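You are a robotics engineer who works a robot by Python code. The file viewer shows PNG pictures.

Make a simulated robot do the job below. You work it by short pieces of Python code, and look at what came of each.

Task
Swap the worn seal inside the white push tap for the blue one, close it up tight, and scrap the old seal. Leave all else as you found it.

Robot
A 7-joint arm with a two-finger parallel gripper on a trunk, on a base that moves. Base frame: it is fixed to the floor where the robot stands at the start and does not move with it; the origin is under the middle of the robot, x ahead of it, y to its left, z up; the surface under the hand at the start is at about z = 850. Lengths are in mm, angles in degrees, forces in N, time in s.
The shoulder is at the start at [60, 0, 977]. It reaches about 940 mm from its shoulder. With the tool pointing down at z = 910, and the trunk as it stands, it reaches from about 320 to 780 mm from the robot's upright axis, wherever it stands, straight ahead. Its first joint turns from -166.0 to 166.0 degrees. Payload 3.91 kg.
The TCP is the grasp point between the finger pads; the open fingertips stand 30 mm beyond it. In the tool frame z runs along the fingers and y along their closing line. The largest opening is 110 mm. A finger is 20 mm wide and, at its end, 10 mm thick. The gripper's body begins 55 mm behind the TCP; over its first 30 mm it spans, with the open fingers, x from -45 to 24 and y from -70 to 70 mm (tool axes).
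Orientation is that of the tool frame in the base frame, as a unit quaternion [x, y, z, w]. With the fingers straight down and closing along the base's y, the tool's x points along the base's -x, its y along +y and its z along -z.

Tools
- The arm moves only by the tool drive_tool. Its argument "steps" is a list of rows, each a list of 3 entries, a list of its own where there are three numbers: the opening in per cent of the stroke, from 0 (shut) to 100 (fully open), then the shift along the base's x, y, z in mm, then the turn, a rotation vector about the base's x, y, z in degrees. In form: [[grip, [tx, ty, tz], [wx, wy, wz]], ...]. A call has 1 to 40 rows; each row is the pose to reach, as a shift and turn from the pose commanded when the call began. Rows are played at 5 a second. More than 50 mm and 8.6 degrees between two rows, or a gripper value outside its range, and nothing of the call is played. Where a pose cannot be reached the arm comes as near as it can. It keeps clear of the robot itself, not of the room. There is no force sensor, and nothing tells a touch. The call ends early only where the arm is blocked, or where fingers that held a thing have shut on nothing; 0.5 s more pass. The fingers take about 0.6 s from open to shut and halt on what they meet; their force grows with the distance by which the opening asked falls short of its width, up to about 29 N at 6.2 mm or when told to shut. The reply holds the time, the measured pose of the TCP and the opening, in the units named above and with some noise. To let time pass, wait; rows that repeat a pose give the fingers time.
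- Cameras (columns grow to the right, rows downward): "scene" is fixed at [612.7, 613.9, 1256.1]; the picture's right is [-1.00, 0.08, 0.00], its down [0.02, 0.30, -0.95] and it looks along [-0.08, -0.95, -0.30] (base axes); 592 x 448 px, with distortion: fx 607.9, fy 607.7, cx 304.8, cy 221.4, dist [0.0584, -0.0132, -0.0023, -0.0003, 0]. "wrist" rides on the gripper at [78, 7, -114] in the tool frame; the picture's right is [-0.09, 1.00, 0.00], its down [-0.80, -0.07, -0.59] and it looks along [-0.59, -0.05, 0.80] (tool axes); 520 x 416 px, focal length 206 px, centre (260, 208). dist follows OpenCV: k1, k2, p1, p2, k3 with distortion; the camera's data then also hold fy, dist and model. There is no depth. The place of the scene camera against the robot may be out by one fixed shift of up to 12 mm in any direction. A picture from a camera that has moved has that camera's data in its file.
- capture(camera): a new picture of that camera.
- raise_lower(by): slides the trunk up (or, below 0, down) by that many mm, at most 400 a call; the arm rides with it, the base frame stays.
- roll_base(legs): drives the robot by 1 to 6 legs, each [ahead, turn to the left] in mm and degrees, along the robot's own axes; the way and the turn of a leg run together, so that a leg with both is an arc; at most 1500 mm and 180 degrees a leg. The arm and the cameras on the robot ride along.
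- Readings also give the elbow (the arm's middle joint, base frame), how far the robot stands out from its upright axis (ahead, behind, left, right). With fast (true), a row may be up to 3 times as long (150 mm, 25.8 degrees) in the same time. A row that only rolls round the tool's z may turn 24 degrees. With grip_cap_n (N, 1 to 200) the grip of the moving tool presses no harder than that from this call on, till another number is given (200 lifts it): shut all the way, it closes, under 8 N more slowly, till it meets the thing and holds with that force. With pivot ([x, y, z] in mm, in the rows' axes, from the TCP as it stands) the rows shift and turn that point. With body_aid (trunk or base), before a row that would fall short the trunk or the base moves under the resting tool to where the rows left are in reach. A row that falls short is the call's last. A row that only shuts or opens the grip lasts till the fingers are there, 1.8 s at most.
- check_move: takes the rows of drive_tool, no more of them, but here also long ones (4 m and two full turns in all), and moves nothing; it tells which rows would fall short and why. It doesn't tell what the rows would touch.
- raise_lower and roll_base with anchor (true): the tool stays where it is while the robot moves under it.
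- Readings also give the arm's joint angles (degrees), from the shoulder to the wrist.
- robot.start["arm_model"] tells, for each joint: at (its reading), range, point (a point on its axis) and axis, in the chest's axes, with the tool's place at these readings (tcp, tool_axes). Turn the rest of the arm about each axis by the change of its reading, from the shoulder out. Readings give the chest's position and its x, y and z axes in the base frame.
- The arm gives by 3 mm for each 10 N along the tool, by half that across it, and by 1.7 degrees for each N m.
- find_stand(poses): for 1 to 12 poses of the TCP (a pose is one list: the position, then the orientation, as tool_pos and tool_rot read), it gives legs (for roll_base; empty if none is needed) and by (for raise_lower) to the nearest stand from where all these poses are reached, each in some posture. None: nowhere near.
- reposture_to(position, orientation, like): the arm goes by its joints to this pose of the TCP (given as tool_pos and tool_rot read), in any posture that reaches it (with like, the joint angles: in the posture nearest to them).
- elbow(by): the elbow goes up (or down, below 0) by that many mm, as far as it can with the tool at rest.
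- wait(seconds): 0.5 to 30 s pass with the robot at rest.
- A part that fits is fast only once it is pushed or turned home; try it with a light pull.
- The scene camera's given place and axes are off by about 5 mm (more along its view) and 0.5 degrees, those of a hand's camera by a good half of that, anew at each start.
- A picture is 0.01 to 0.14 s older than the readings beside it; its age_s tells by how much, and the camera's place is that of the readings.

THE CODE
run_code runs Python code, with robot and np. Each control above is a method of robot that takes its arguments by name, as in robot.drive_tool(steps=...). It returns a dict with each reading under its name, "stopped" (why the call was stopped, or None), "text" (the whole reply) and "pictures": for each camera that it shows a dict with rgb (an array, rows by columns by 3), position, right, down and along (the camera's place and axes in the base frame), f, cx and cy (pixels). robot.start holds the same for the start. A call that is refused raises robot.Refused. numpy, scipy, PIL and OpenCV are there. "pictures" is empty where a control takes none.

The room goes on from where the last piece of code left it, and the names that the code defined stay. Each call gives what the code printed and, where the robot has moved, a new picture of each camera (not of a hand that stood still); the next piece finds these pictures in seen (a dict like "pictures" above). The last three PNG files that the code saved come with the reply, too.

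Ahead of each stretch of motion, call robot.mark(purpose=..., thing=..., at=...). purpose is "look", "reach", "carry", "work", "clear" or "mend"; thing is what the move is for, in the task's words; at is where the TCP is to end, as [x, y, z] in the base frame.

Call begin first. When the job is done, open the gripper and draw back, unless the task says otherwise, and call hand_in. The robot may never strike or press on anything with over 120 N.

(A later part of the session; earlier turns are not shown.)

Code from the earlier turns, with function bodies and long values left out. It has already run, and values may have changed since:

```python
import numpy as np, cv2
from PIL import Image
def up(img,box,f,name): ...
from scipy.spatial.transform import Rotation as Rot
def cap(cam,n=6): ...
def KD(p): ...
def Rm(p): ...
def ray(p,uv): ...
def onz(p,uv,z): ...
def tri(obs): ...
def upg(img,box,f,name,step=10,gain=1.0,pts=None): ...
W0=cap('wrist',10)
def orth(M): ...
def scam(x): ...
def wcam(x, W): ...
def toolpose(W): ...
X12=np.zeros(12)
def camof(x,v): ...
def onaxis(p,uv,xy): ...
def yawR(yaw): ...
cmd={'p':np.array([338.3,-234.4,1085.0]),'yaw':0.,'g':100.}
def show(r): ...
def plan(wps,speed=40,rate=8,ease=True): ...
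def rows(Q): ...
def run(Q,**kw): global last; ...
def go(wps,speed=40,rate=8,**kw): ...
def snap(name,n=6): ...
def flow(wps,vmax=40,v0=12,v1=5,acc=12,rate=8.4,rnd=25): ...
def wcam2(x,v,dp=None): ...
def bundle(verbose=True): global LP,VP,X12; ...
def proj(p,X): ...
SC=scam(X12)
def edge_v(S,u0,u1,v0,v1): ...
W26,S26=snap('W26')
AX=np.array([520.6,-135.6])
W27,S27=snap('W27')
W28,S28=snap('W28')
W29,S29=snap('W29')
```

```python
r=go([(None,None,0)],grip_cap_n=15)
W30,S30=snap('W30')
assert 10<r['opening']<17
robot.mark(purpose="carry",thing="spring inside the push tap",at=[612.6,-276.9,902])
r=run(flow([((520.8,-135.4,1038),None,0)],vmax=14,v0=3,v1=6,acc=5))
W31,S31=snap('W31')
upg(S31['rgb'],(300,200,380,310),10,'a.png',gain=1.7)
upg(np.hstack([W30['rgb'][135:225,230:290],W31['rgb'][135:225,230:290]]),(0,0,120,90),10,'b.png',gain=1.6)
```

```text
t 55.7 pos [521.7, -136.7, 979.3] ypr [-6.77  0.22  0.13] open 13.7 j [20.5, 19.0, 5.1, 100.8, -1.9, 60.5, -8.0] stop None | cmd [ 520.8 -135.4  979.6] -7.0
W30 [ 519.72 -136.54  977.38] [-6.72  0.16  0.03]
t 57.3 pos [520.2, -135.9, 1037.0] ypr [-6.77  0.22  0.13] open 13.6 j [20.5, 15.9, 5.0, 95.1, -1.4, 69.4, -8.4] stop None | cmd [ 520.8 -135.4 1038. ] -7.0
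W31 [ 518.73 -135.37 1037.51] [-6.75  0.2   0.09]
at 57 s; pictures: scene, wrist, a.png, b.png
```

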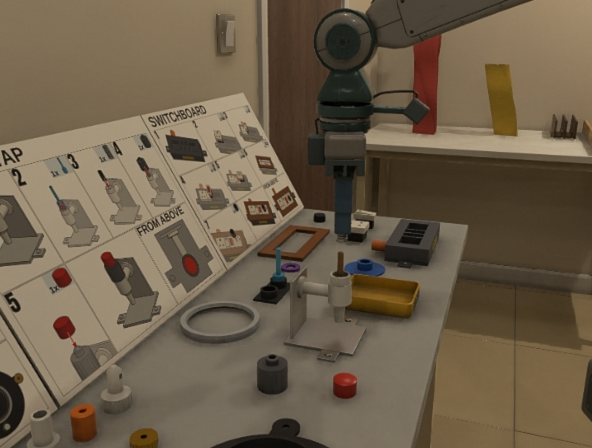

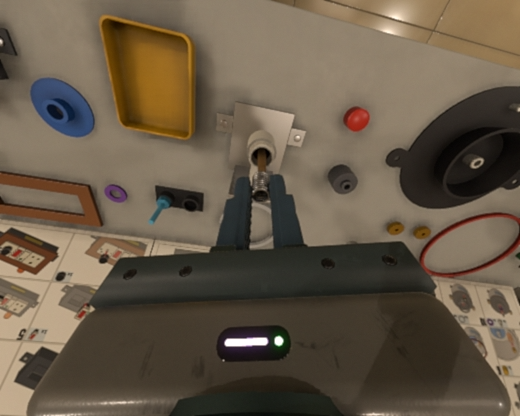

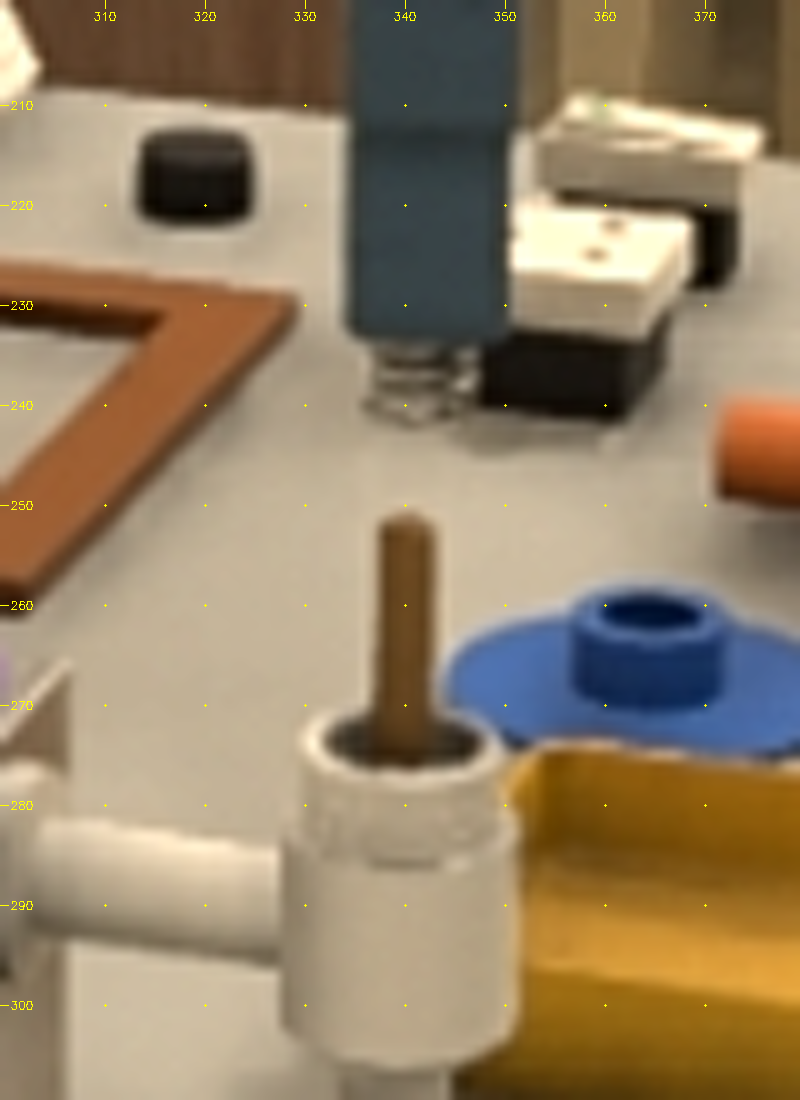

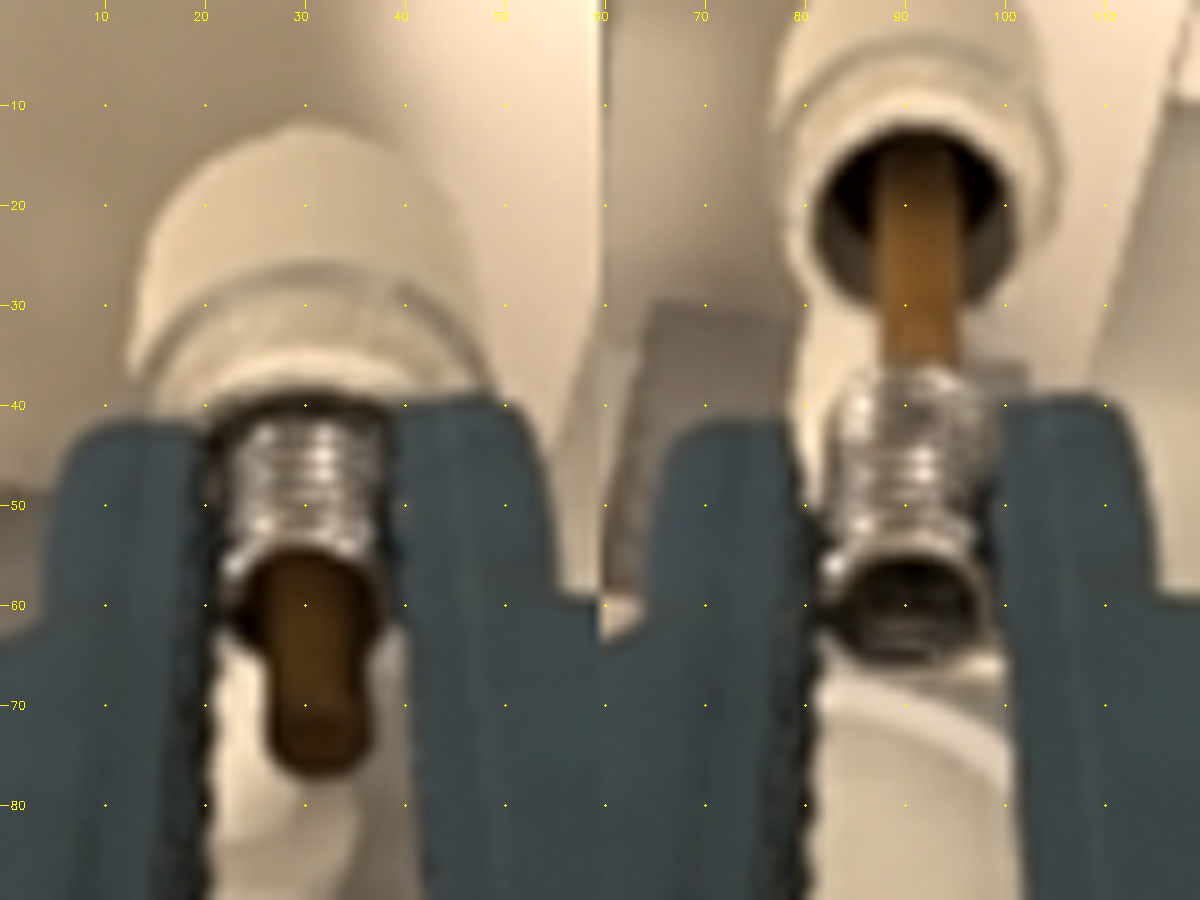

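```python
print(onaxis(SC,(341,240.3),AX))
r=run(flow([((585,-234,1025),None,0),((612.6,-276.7,965),None,0),((612.6,-276.7,918),None,0)],v1=1,rnd=35))
W32,S32=snap('W32')
upg(S32['rgb'],(235,230,305,310),12,'a.png',gain=1.9)
upg(W32['rgb'],(170,125,300,225),9,'c.png',gain=2)
```

```text
[ 520.14810901 -135.53460895  992.40874546]
t 59.8 pos [613.0, -278.0, 917.7] ypr [-6.77  0.22  0.13] open 13.6 j [28.8, 42.6, 3.7, 71.6, -2.7, 66.1, -18.1] stop None | cmd [ 612.6 -276.7  918. ] -7.0
W32 [ 611.15 -277.54  916.84] [-6.76  0.24  0.15]
at 60 s; pictures: scene, wrist, a.png, c.png
```

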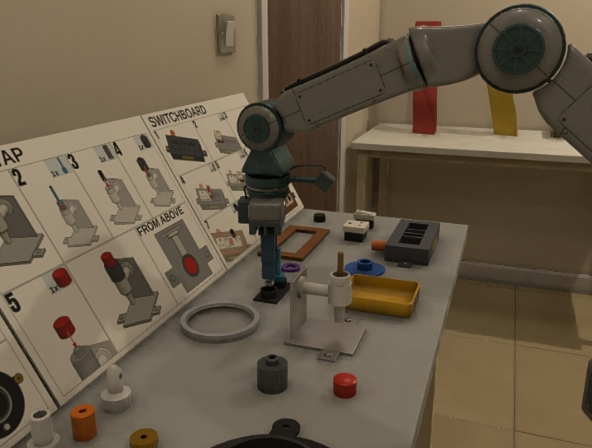

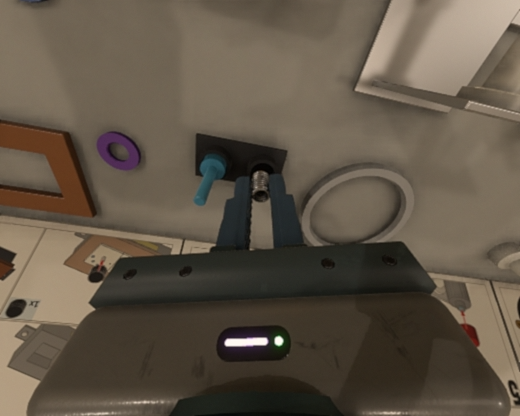

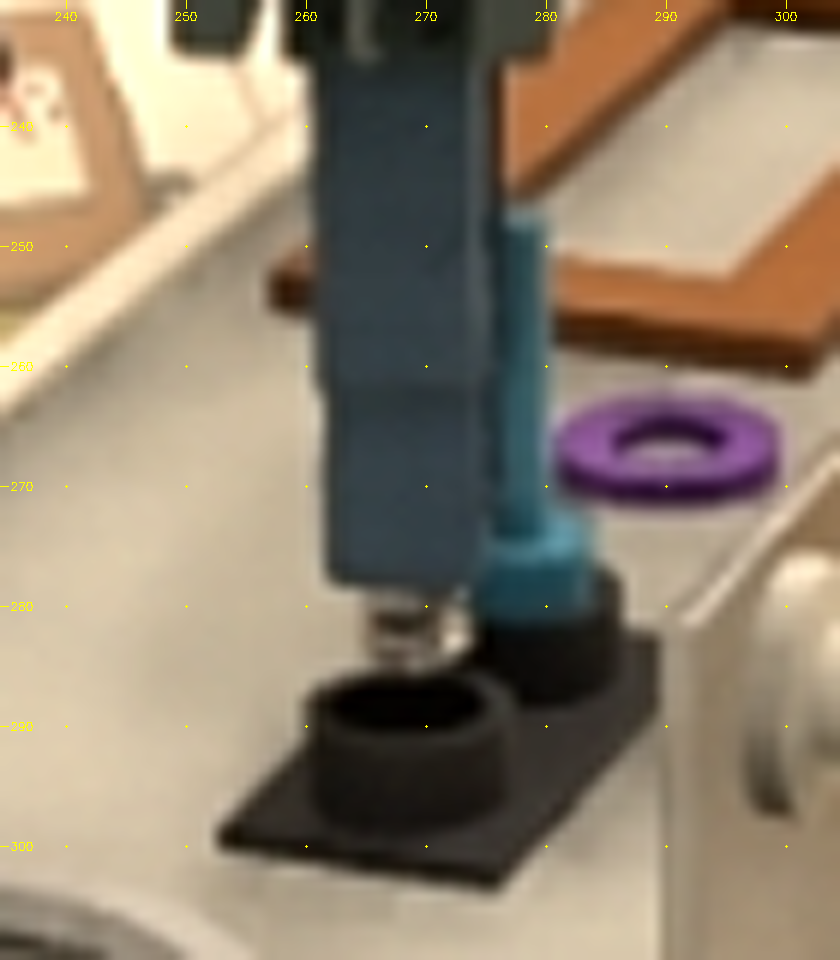

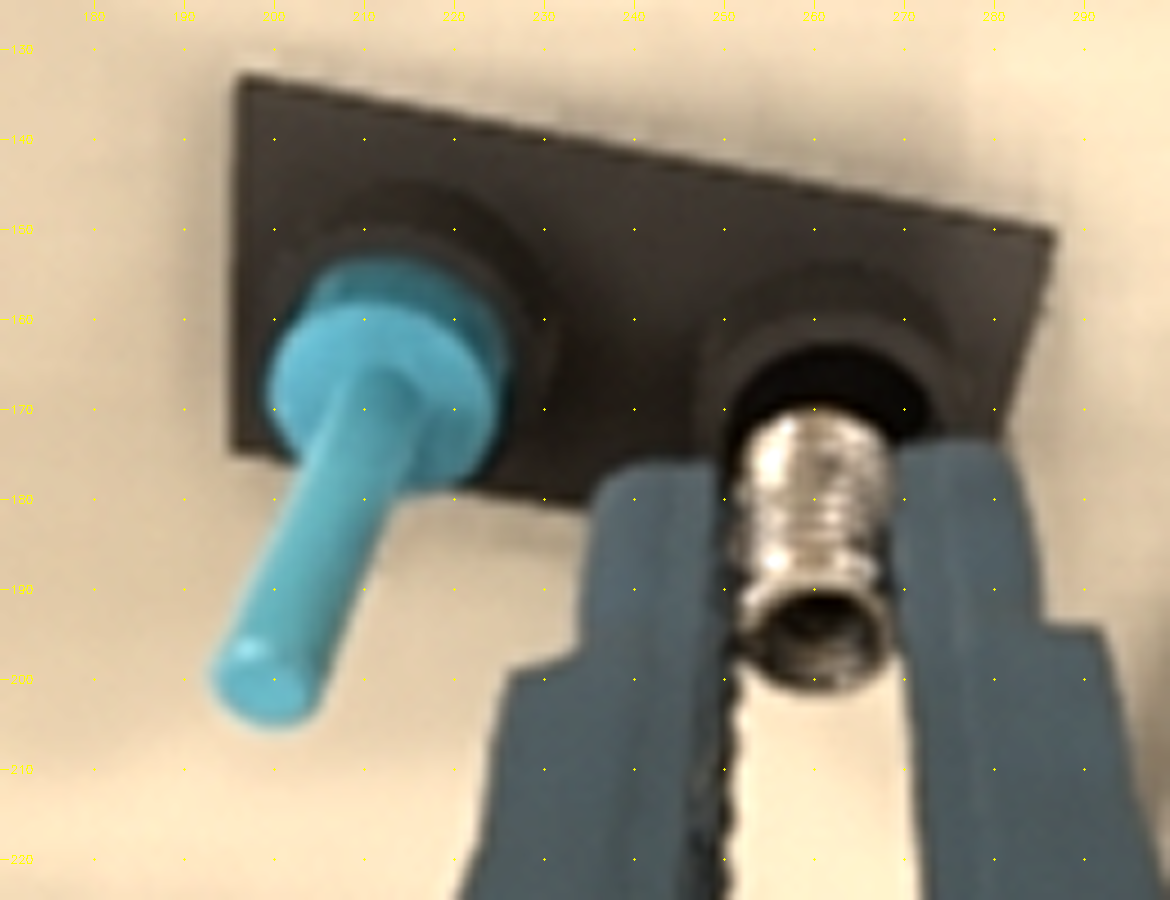

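```python
r=run(flow([((612.6,-276.0,910),None,0),((612.6,-276.0,898.8),None,0)],vmax=7,v0=4,v1=1,acc=4))
W33,S33=snap('W33')
robot.mark(purpose="clear",thing="spring inside the push tap",at=[612.6,-276,899])
r=run(np.array([[*cmd['p'],-7,15],[*cmd['p'],-7,22]]))
W34,S34=snap('W34')
upg(np.hstack([S33['rgb'][245:310,245:295],S34['rgb'][245:310,245:295]]),(0,0,100,65),12,'a.png',gain=1.9)
upg(np.hstack([W33['rgb'][145:225,230:290],W34['rgb'][145:225,230:290]]),(0,0,120,80),10,'b.png',gain=2)
```

```text
t 61.0 pos [613.2, -277.2, 900.0] ypr [-6.77  0.23  0.01] open 13.6 j [28.6, 43.5, 3.6, 73.0, -2.8, 63.8, -18.0] stop None | cmd [ 612.6 -276.   898.8] -7.0
W33 [ 611.19 -276.19  899.37] [-6.73  0.22  0.11]
t 61.8 pos [612.4, -276.3, 899.3] ypr [-6.77  0.34  0.02] open 24.6 j [28.6, 43.6, 3.6, 73.1, -2.8, 63.6, -18.0] stop None | cmd [ 612.6 -276.   898.8] -7.0
W34 [ 611.25 -275.64  898.58] [-6.76  0.29  0.15]
at 62 s; pictures: scene, wrist, a.png, b.png
```

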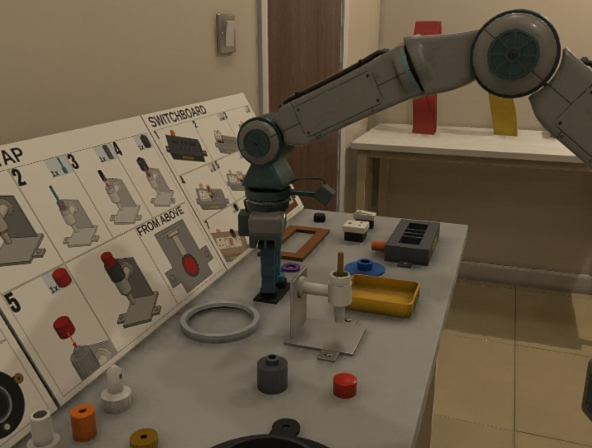

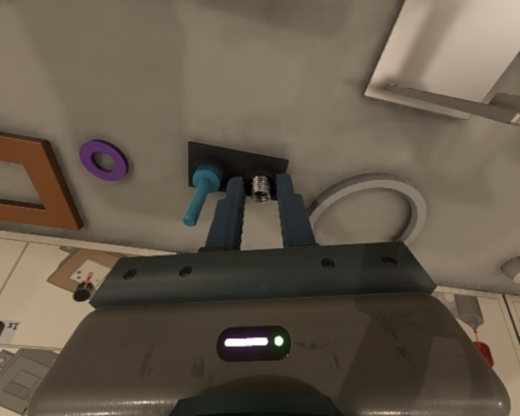

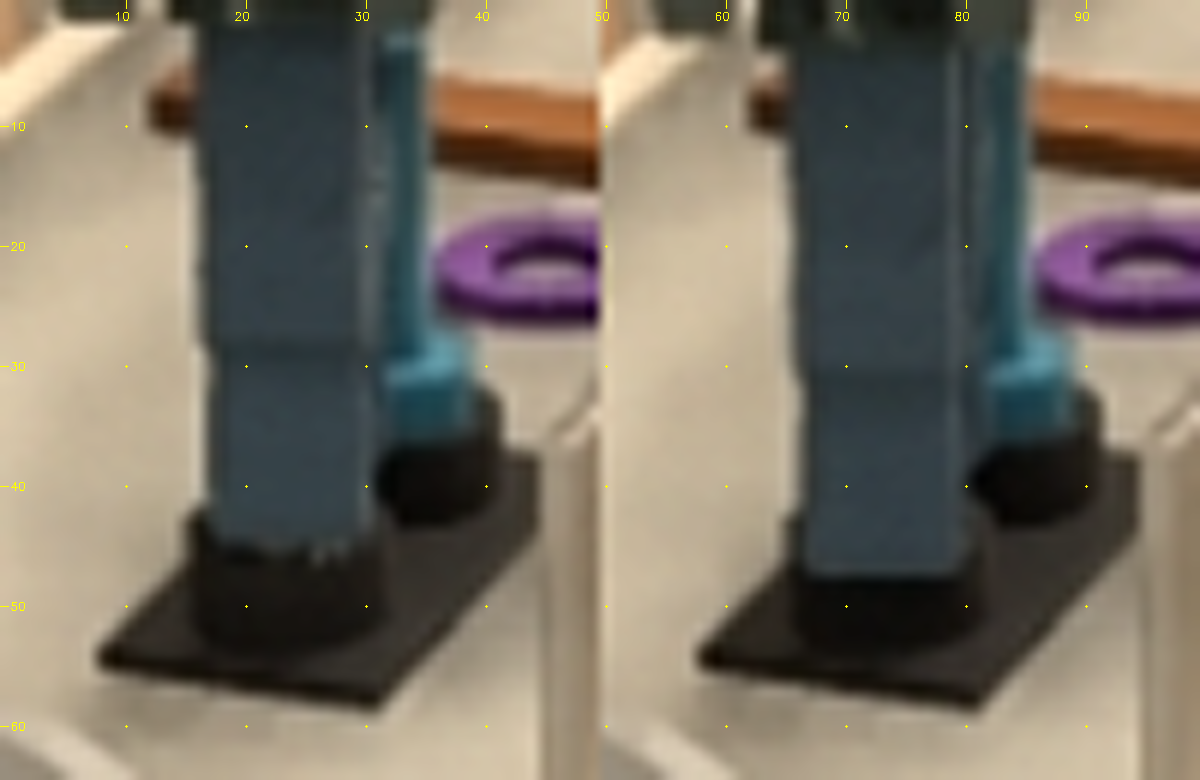

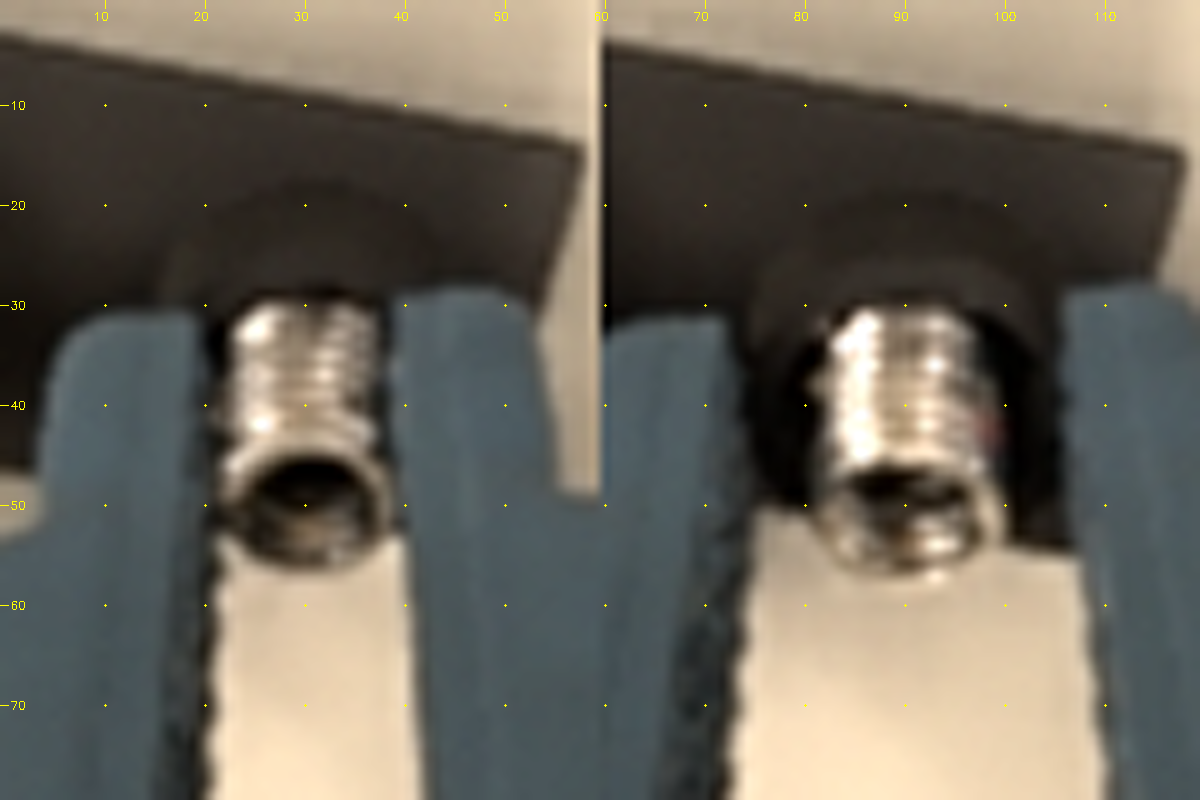

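```python
robot.mark(purpose="reach",thing="worn seal",at=[520.8,-135.4,985])
r=run(flow([((612.6,-276,965),None,22),((580,-225,1025),None,22),((521,-135.2,1028),None,22),((521,-135.2,985.5),None,22)],v0=8,v1=1,rnd=25))
W35,S35=snap('W35')
upg(S35['rgb'],(245,220,380,310),8,'a.png',gain=1.7)
upg(W35['rgb'],(215,135,305,235),10,'c.png',gain=1.5)
```

```text
t 64.5 pos [522.3, -136.2, 984.9] ypr [-6.77  0.34  0.02] open 24.6 j [20.7, 18.7, 5.3, 100.1, -2.0, 61.5, -7.9] stop None | cmd [ 521.  -135.2  985.5] -7.0
W35 [ 521.1  -136.93  984.16] [-6.78  0.16  0.07]
at 65 s; pictures: scene, wrist, a.png, c.png
```

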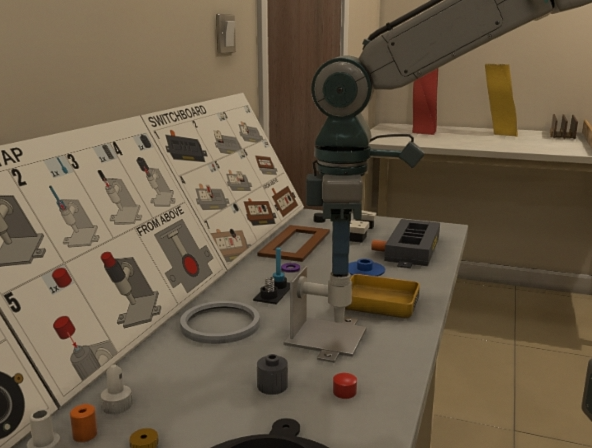

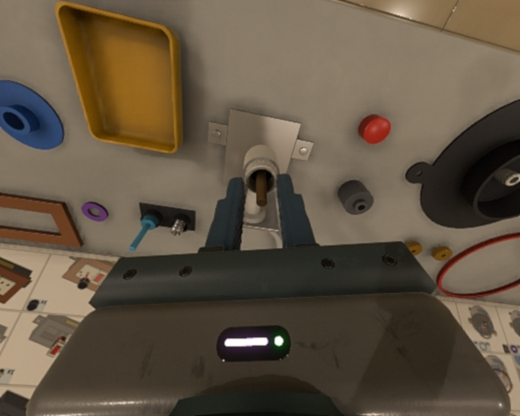

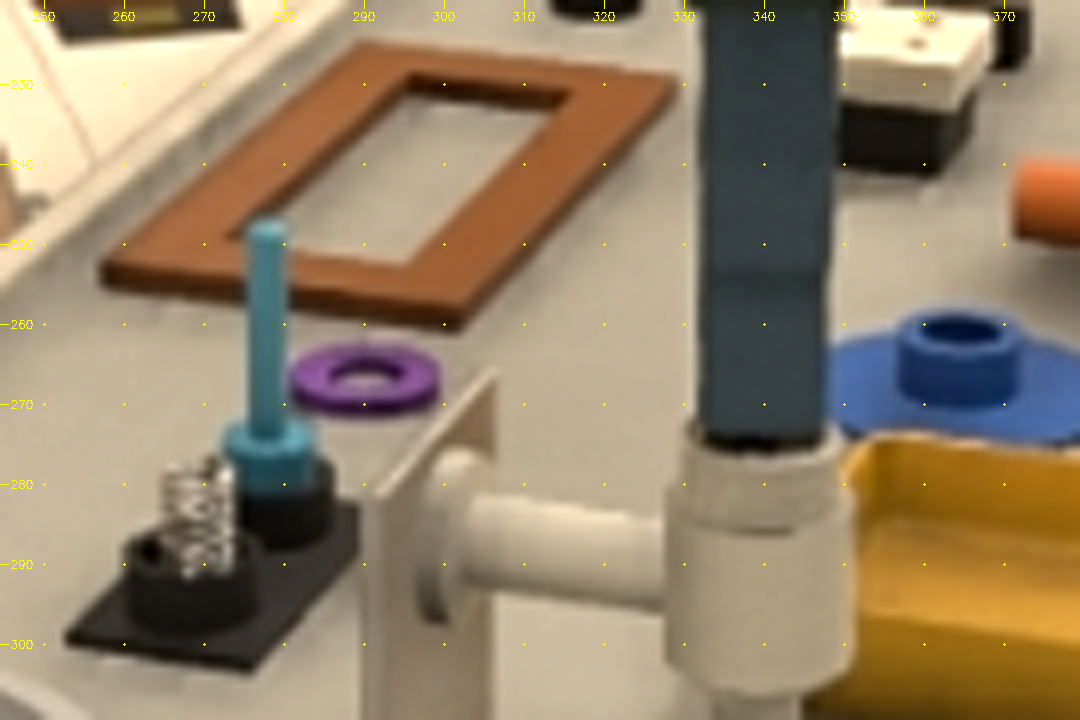

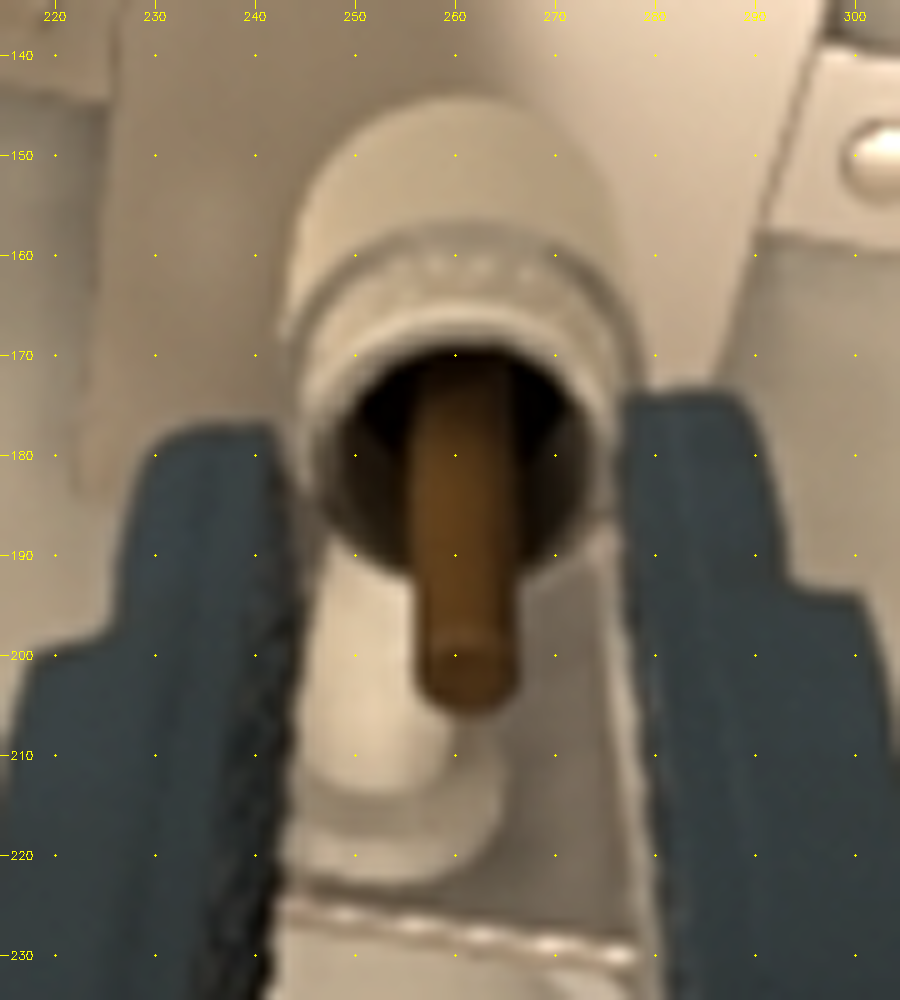

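```python
robot.mark(purpose="work",thing="worn seal",at=[521,-134.5,1036])
r=run(np.array([[521,-134.4,985.5,-7,14],[521,-134.4,985.5,-7,0]]),grip_cap_n=200)
W36,S36=snap('W36')
assert 3<r['opening']<9
r=run(flow([((521.4,-134.7,1036),None,0)],vmax=12,v0=2,v1=6,acc=3))
W37,S37=snap('W37')
upg(S37['rgb'],(300,200,380,310),10,'a.png',gain=1.7)
upg(np.hstack([W36['rgb'][135:225,230:290],W37['rgb'][135:225,230:290]]),(0,0,120,90),10,'b.png',gain=1.6)
c=wcam2(X12,'W35')
print([onz(c,uv,876).round(0) for uv in [(57,3),(178,27),(180,152),(90,142)]])
# tray label, rectified from the start picture
c0=wcam2(X12,'W0');A=onz(c0,(240,150),876);B=onz(c0,(292,164),876);print(A,B)
g=np.array([[A+(B-A)*s+[0,0,dz] for s in np.linspace(1.05,-.05,900)] for dz in np.linspace(10,-40,450)])
uv=proj(c0,g.reshape(-1,3)).reshape(450,900,2).astype(np.float32)
Image.fromarray(np.clip(cv2.remap(W0['rgbf'].astype(np.float32),uv[...,0],uv[...,1],cv2.INTER_CUBIC)*2,0,255).astype(np.uint8)).save('c.png')
```

```text
t 65.5 pos [522.0, -135.5, 984.4] ypr [-6.77  0.34  0.02] open 6.7 j [20.6, 18.7, 5.4, 100.2, -2.0, 61.5, -7.7] stop None | cmd [ 521.  -134.4  985.5] -7.0
W36 [ 521.53 -134.38  984.28] [-6.72  0.25 -0.04]
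t 67.3 pos [521.9, -134.2, 1034.5] ypr [-6.77  0.34  0.02] open 6.7 j [20.5, 16.3, 5.3, 95.0, -1.6, 69.1, -8.0] stop None | cmd [ 521.4 -134.7 1036. ] -7.0
W37 [ 520.69 -133.55 1034.35] [-6.76  0.32  0.1 ]
[array([ 378., -264.,  876.]), array([ 409., -180.,  876.]), array([ 506., -223.,  876.]), array([ 476., -312.,  876.])]
[ 375.29799509 -269.05773785  876.        ] [ 406.63951861 -186.53372633  876.        ]
at 67 s; pictures: scene, wrist, a.png, b.png, c.png
```

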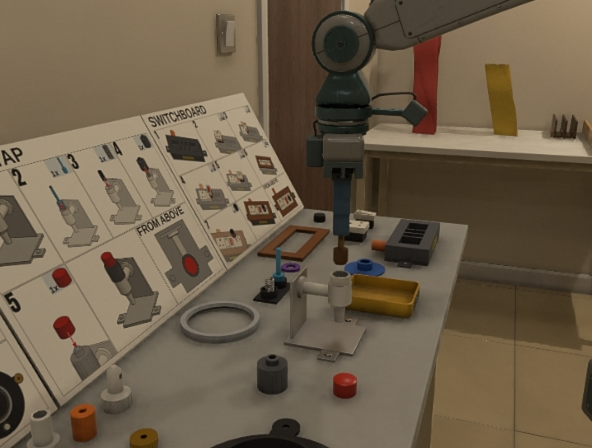

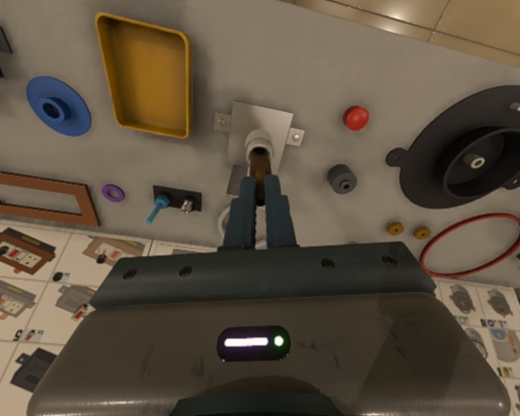

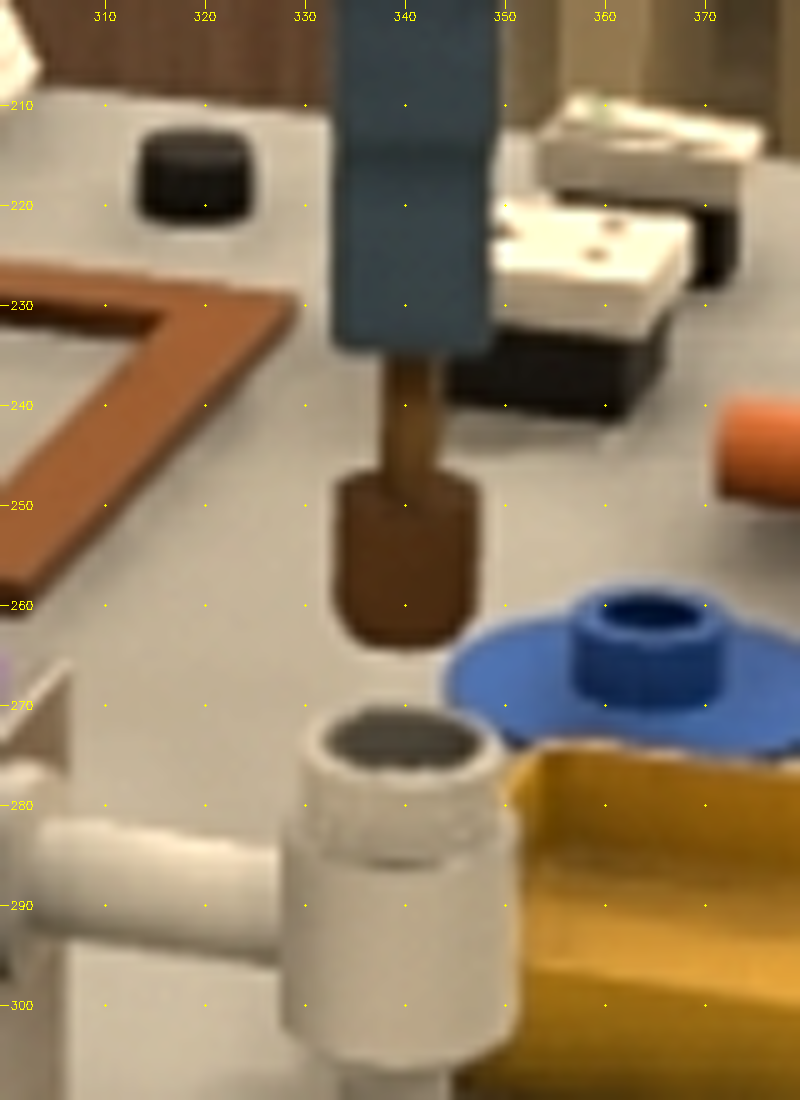

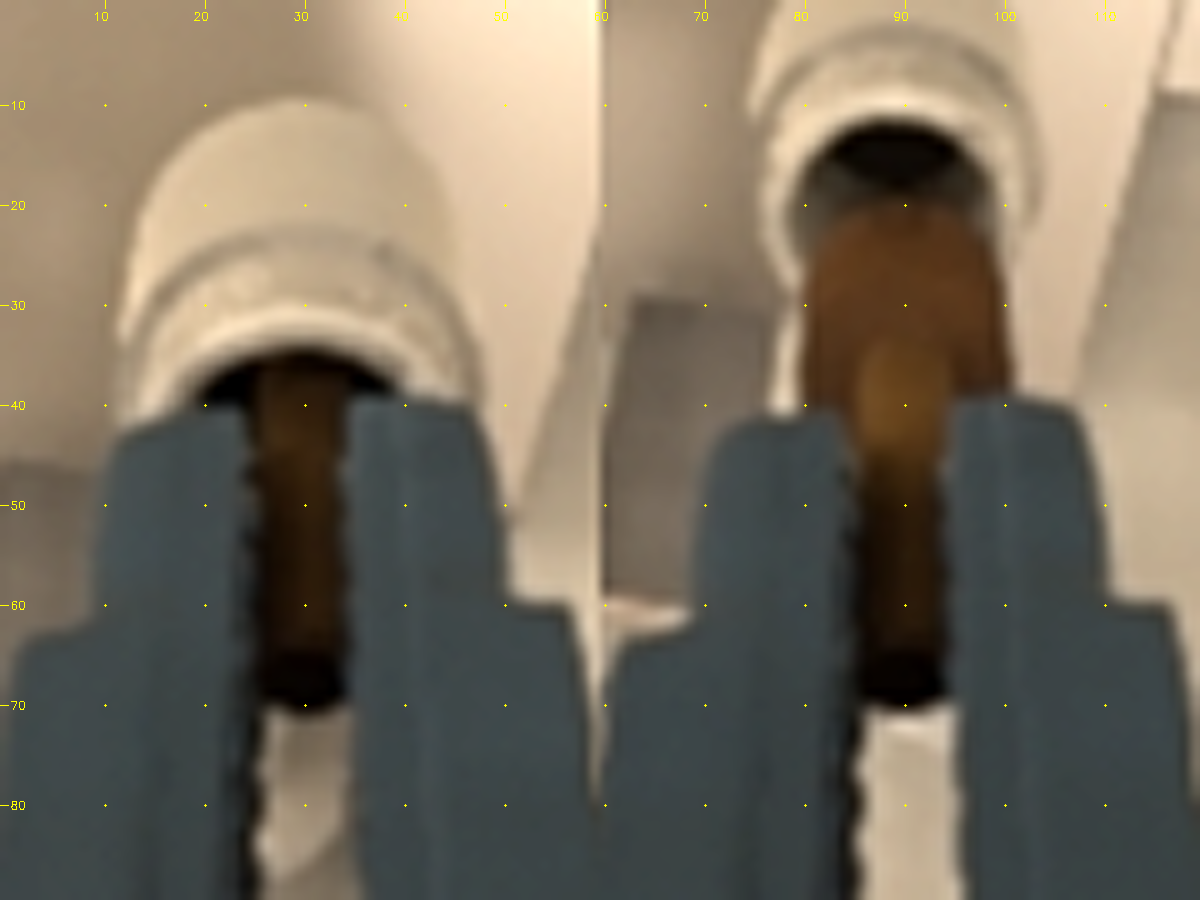

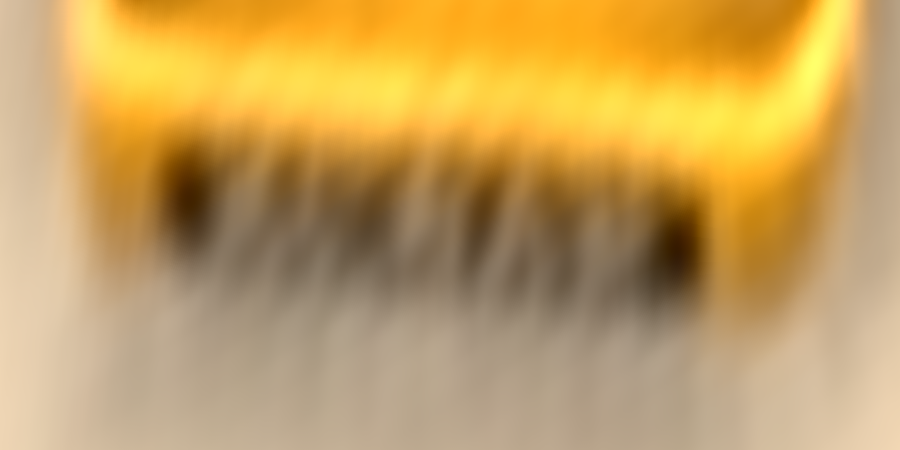

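```python
print(onaxis(SC,(340.1,262.6),AX),onaxis(SC,(340.3,248.8),AX))
cmd['tilt']=0.
def Ror(yaw,tilt): return Rot.from_euler('z',yaw,degrees=True)*Rot.from_euler('y',-tilt,degrees=True)
def rowsT(Q,tl):
    Rc=Ror(cmd['yaw'],cmd['tilt'])
    return [[float(q[4]),[float(a) for a in q[:3]-cmd['p']],[float(a) for a in (Ror(q[3],t)*Rc.inv()).as_rotvec(degrees=True)]] for q,t in zip(Q,tl)]
def runT(Q,tl,**kw):
    r=robot.drive_tool(steps=rowsT(Q,tl),**kw)
    cmd['p']=Q[-1][:3].copy();cmd['yaw']=float(Q[-1][3]);cmd['g']=float(Q[-1][4]);cmd['tilt']=float(tl[-1]);show(r)
    if r['stopped']: print(r['text'])
    return r
Q=flow([((455,-208,1030),-17,0),((431,-240,975),-23,0),((431,-240,921),-23,0)],vmax=34,v1=1,rnd=35)
tl=np.minimum(35,np.arange(len(Q))*5.)
print(np.c_[Q,tl].round(0))
ck=robot.check_move(steps=rowsT(Q,tl));print(ck['text'])
if 'every row' in ck['text']:
    robot.mark(purpose="carry",thing="worn seal",at=[431,-240,921])
    r=runT(Q,tl)
    W38,S38=snap('W38')
    upg(S38['rgb'],(330,220,460,330),8,'a.png',gain=1.7)
    Image.fromarray(W38['rgb'][0:260,100:420][::-1,::-1]).resize((1120,910),Image.LANCZOS).save('b.png')
```

```text
[ 520.6007895  -135.60011375  961.32386166] [ 520.77938538 -135.62580224  980.63172152]
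[[ 510. -147. 1035.   -9.    0.    0.]
 [ 491. -168. 1033.  -12.    0.    5.]
 [ 470. -192. 1030.  -15.    0.   10.]
 [ 451. -214. 1016.  -18.    0.   15.]
 [ 439. -229.  992.  -21.    0.   20.]
 [ 433. -238.  969.  -23.    0.   25.]
 [ 431. -240.  949.  -23.    0.   30.]
 [ 431. -240.  934.  -23.    0.   35.]
 [ 431. -240.  925.  -23.    0.   35.]
 [ 431. -240.  921.  -23.    0.   35.]]
every row is in reach
t 70.0 pos [431.6, -239.7, 920.6] ypr [-27.34 -31.79 -15.27] open 6.7 j [62.0, 9.0, 27.4, 135.8, 57.5, 4.0, -69.6] stop None | cmd [ 431. -240.  921.] -23.0
W38 [ 431.4  -239.27  918.93] [-27.32 -31.67 -15.21]
at 70 s; pictures: scene, wrist, a.png, b.png
```

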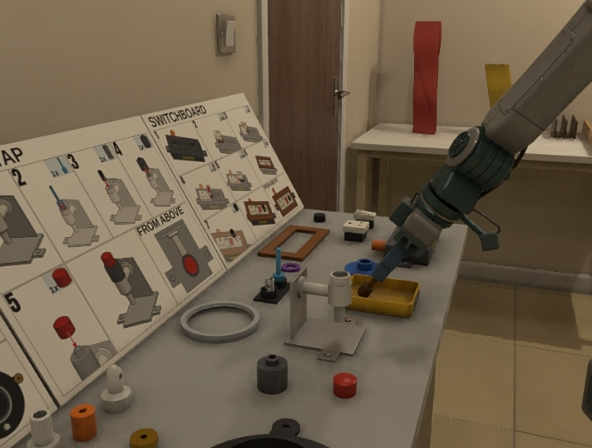

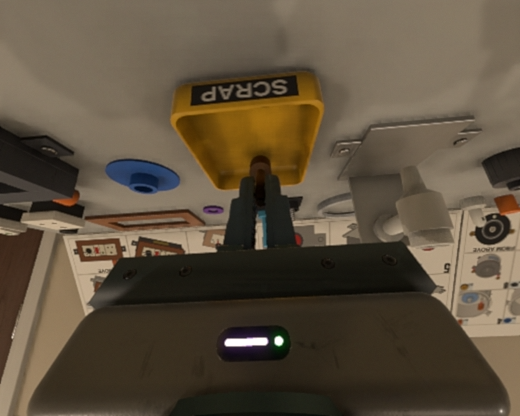

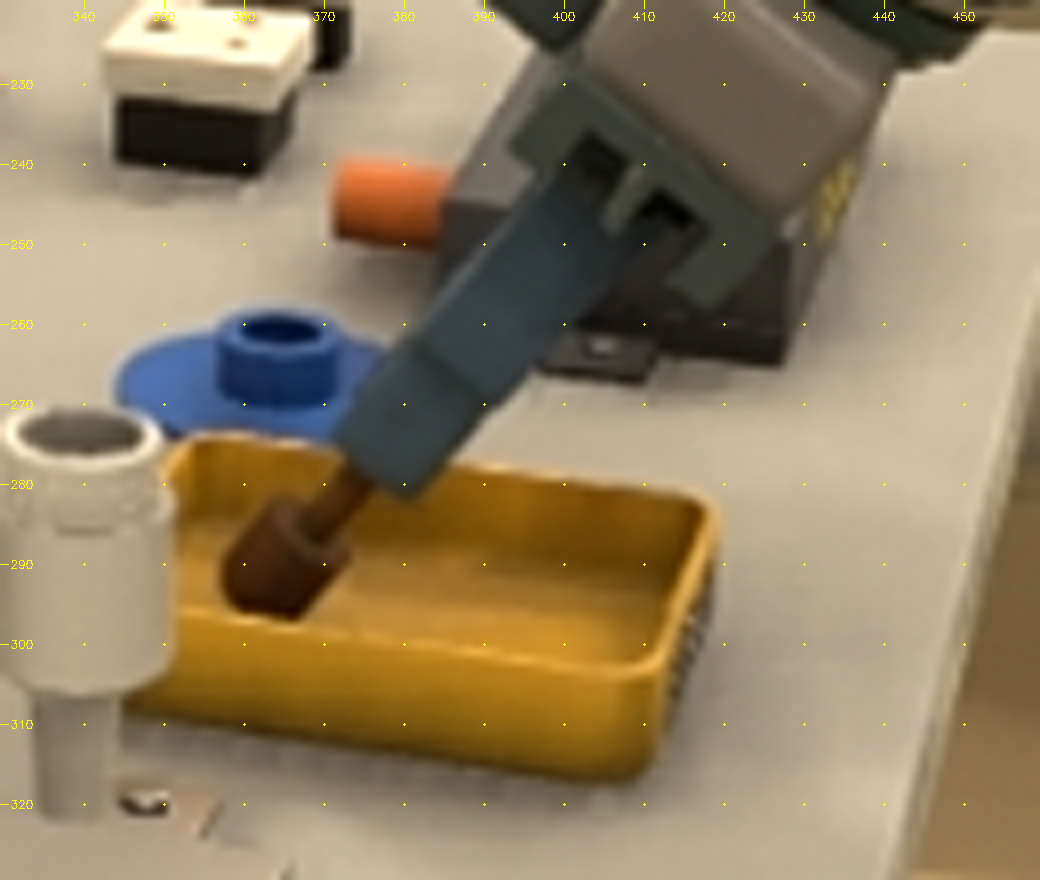

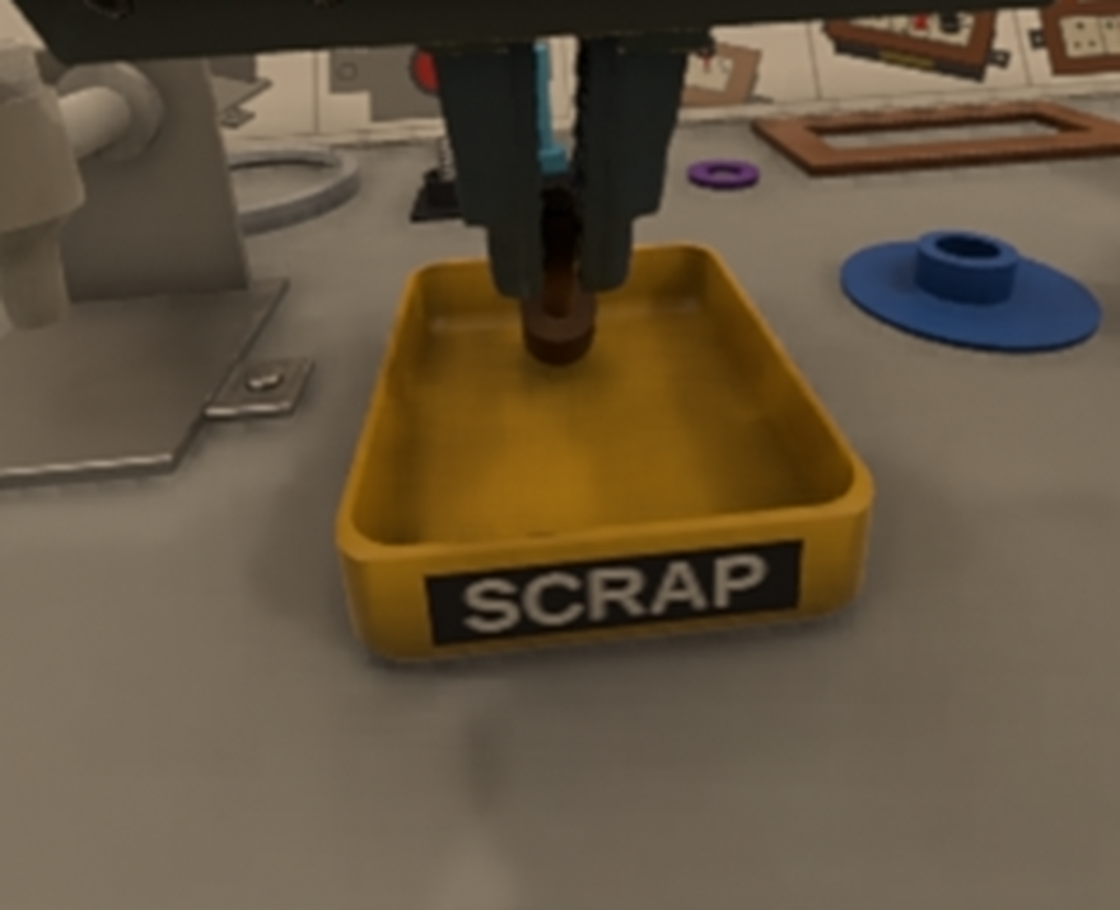

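```python
robot.mark(purpose="clear",thing="worn seal",at=[431,-240,921])
r=go([(None,None,22)])
W39,S39=snap('W39')
Q=flow([((470,-259,985),-18,22),((596.2,-313.6,985),-7,22),((596.2,-313.6,929),-7,22)],vmax=34,v1=1,rnd=28)
tl=np.maximum(0,35-(1+np.arange(len(Q)))*5.)
print(np.c_[Q,tl].round(0))
ck=robot.check_move(steps=rowsT(Q,tl));print(ck['text'])
if 'every row' in ck['text']:
    robot.mark(purpose="reach",thing="blue seal",at=[596,-314,929])
    r=runT(Q,tl)
    W40,S40=snap('W40')
    upg(S40['rgb'],(240,220,430,330),6,'a.png',gain=1.7)
    upg(W40['rgb'],(215,135,305,235),10,'c.png',gain=1.5)
```

```text
t 70.6 pos [431.5, -239.8, 920.4] ypr [-27.34 -31.79 -15.27] open 23.9 j [62.1, 9.1, 27.5, 135.8, 57.6, 3.9, -69.6] stop None | cmd [ 431. -240.  921.] -23.0
W39 [ 431.28 -239.38  918.7 ] [-27.33 -31.66 -15.21]
[[ 440. -244.  935.  -22.   22.   30.]
 [ 454. -251.  959.  -20.   22.   25.]
 [ 477. -262.  981.  -18.   22.   20.]
 [ 507. -275.  985.  -15.   22.   15.]
 [ 537. -288.  985.  -12.   22.   10.]
 [ 567. -301.  985.  -10.   22.    5.]
 [ 590. -311.  978.   -8.   22.    0.]
 [ 596. -314.  958.   -7.   22.    0.]
 [ 596. -314.  943.   -7.   22.    0.]
 [ 596. -314.  933.   -7.   22.    0.]
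 [ 596. -314.  929.   -7.   22.    0.]]
every row is in reach
t 73.7 pos [596.5, -312.1, 927.5] ypr [-7.22 -0.11 -0.12] open 23.9 j [23.7, 42.6, -11.4, 70.5, 8.4, 67.6, -28.2] stop None | cmd [ 596.2 -313.6  929. ] -7.0
W40 [ 596.78 -312.09  927.45] [-7.09 -0.13  0.05]
at 74 s; pictures: scene, wrist, a.png, c.png
```

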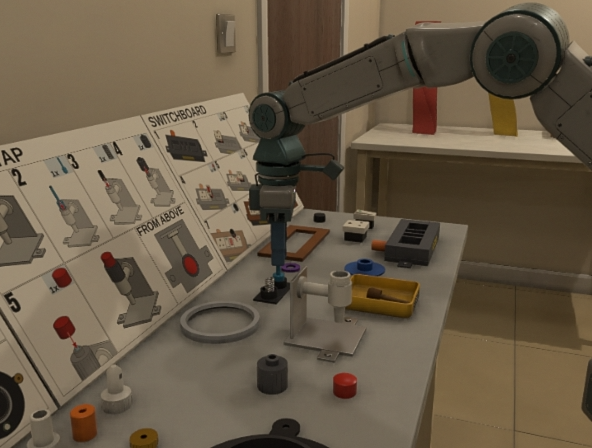

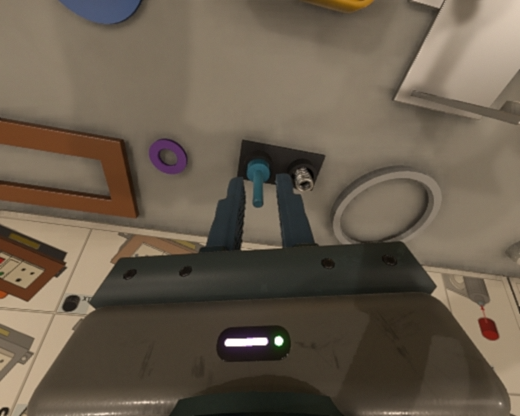

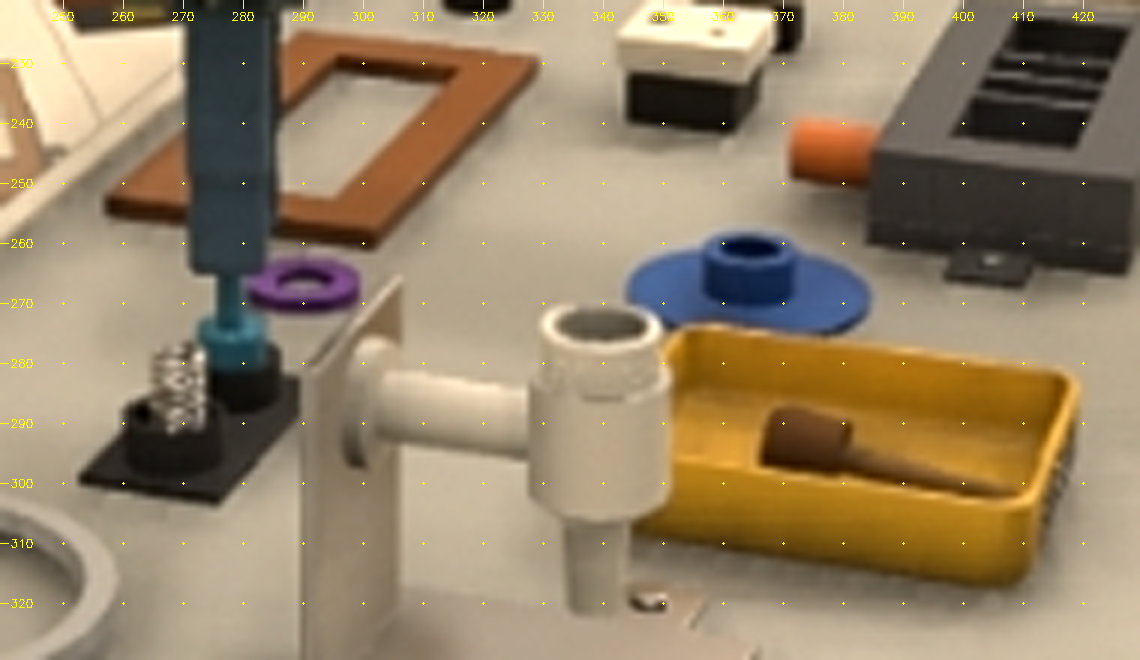

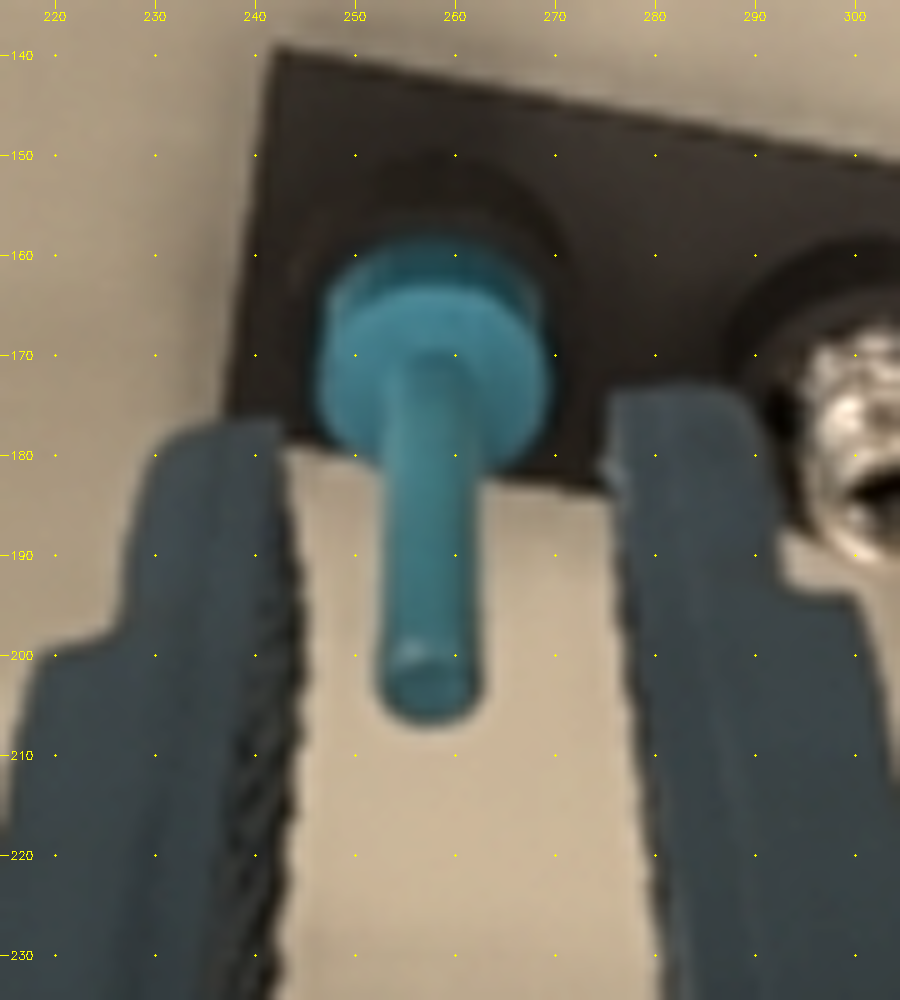

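```python
r=run(np.array([[596.0,-315.2,929,-7,16],[596.0,-315.2,929,-7,0]]))
W41,S41=snap('W41')
assert 3<r['opening']<9
robot.mark(purpose="carry",thing="blue seal",at=[520.6,-135.6,984])
r=run(flow([((596,-315.2,985),None,0),((570,-252,1044),None,0),((520.8,-135.6,1046),None,0),((520.8,-135.6,1026),None,0)],v0=3,acc=9,v1=1,rnd=25))
W42,S42=snap('W42')
upg(np.hstack([S37['rgb'][215:300,315:365],S42['rgb'][215:300,315:365]]),(0,0,100,85),12,'a.png',gain=1.7)
upg(np.hstack([W37['rgb'][125:215,230:290],W42['rgb'][125:215,230:290]]),(0,0,120,90),10,'b.png',gain=1.5)
```

```text
t 74.3 pos [596.4, -315.2, 928.4] ypr [-7.22 -0.11 -0.01] open 6.5 j [24.0, 42.8, -11.4, 70.0, 8.4, 67.9, -28.4] stop None | cmd [ 596.  -315.2  929. ] -7.0
W41 [ 595.1  -315.44  928.34] [-7.15 -0.1  -0.03]
t 77.6 pos [521.6, -135.7, 1026.5] ypr [-7.22 -0.11 -0.12] open 6.5 j [8.5, 16.6, -9.8, 96.3, 3.1, 67.3, -11.9] stop None | cmd [ 520.8 -135.6 1026. ] -7.0
W42 [ 521.19 -135.09 1026.23] [-7.13 -0.09 -0.02]
at 78 s; pictures: scene, wrist, a.png, b.png
```

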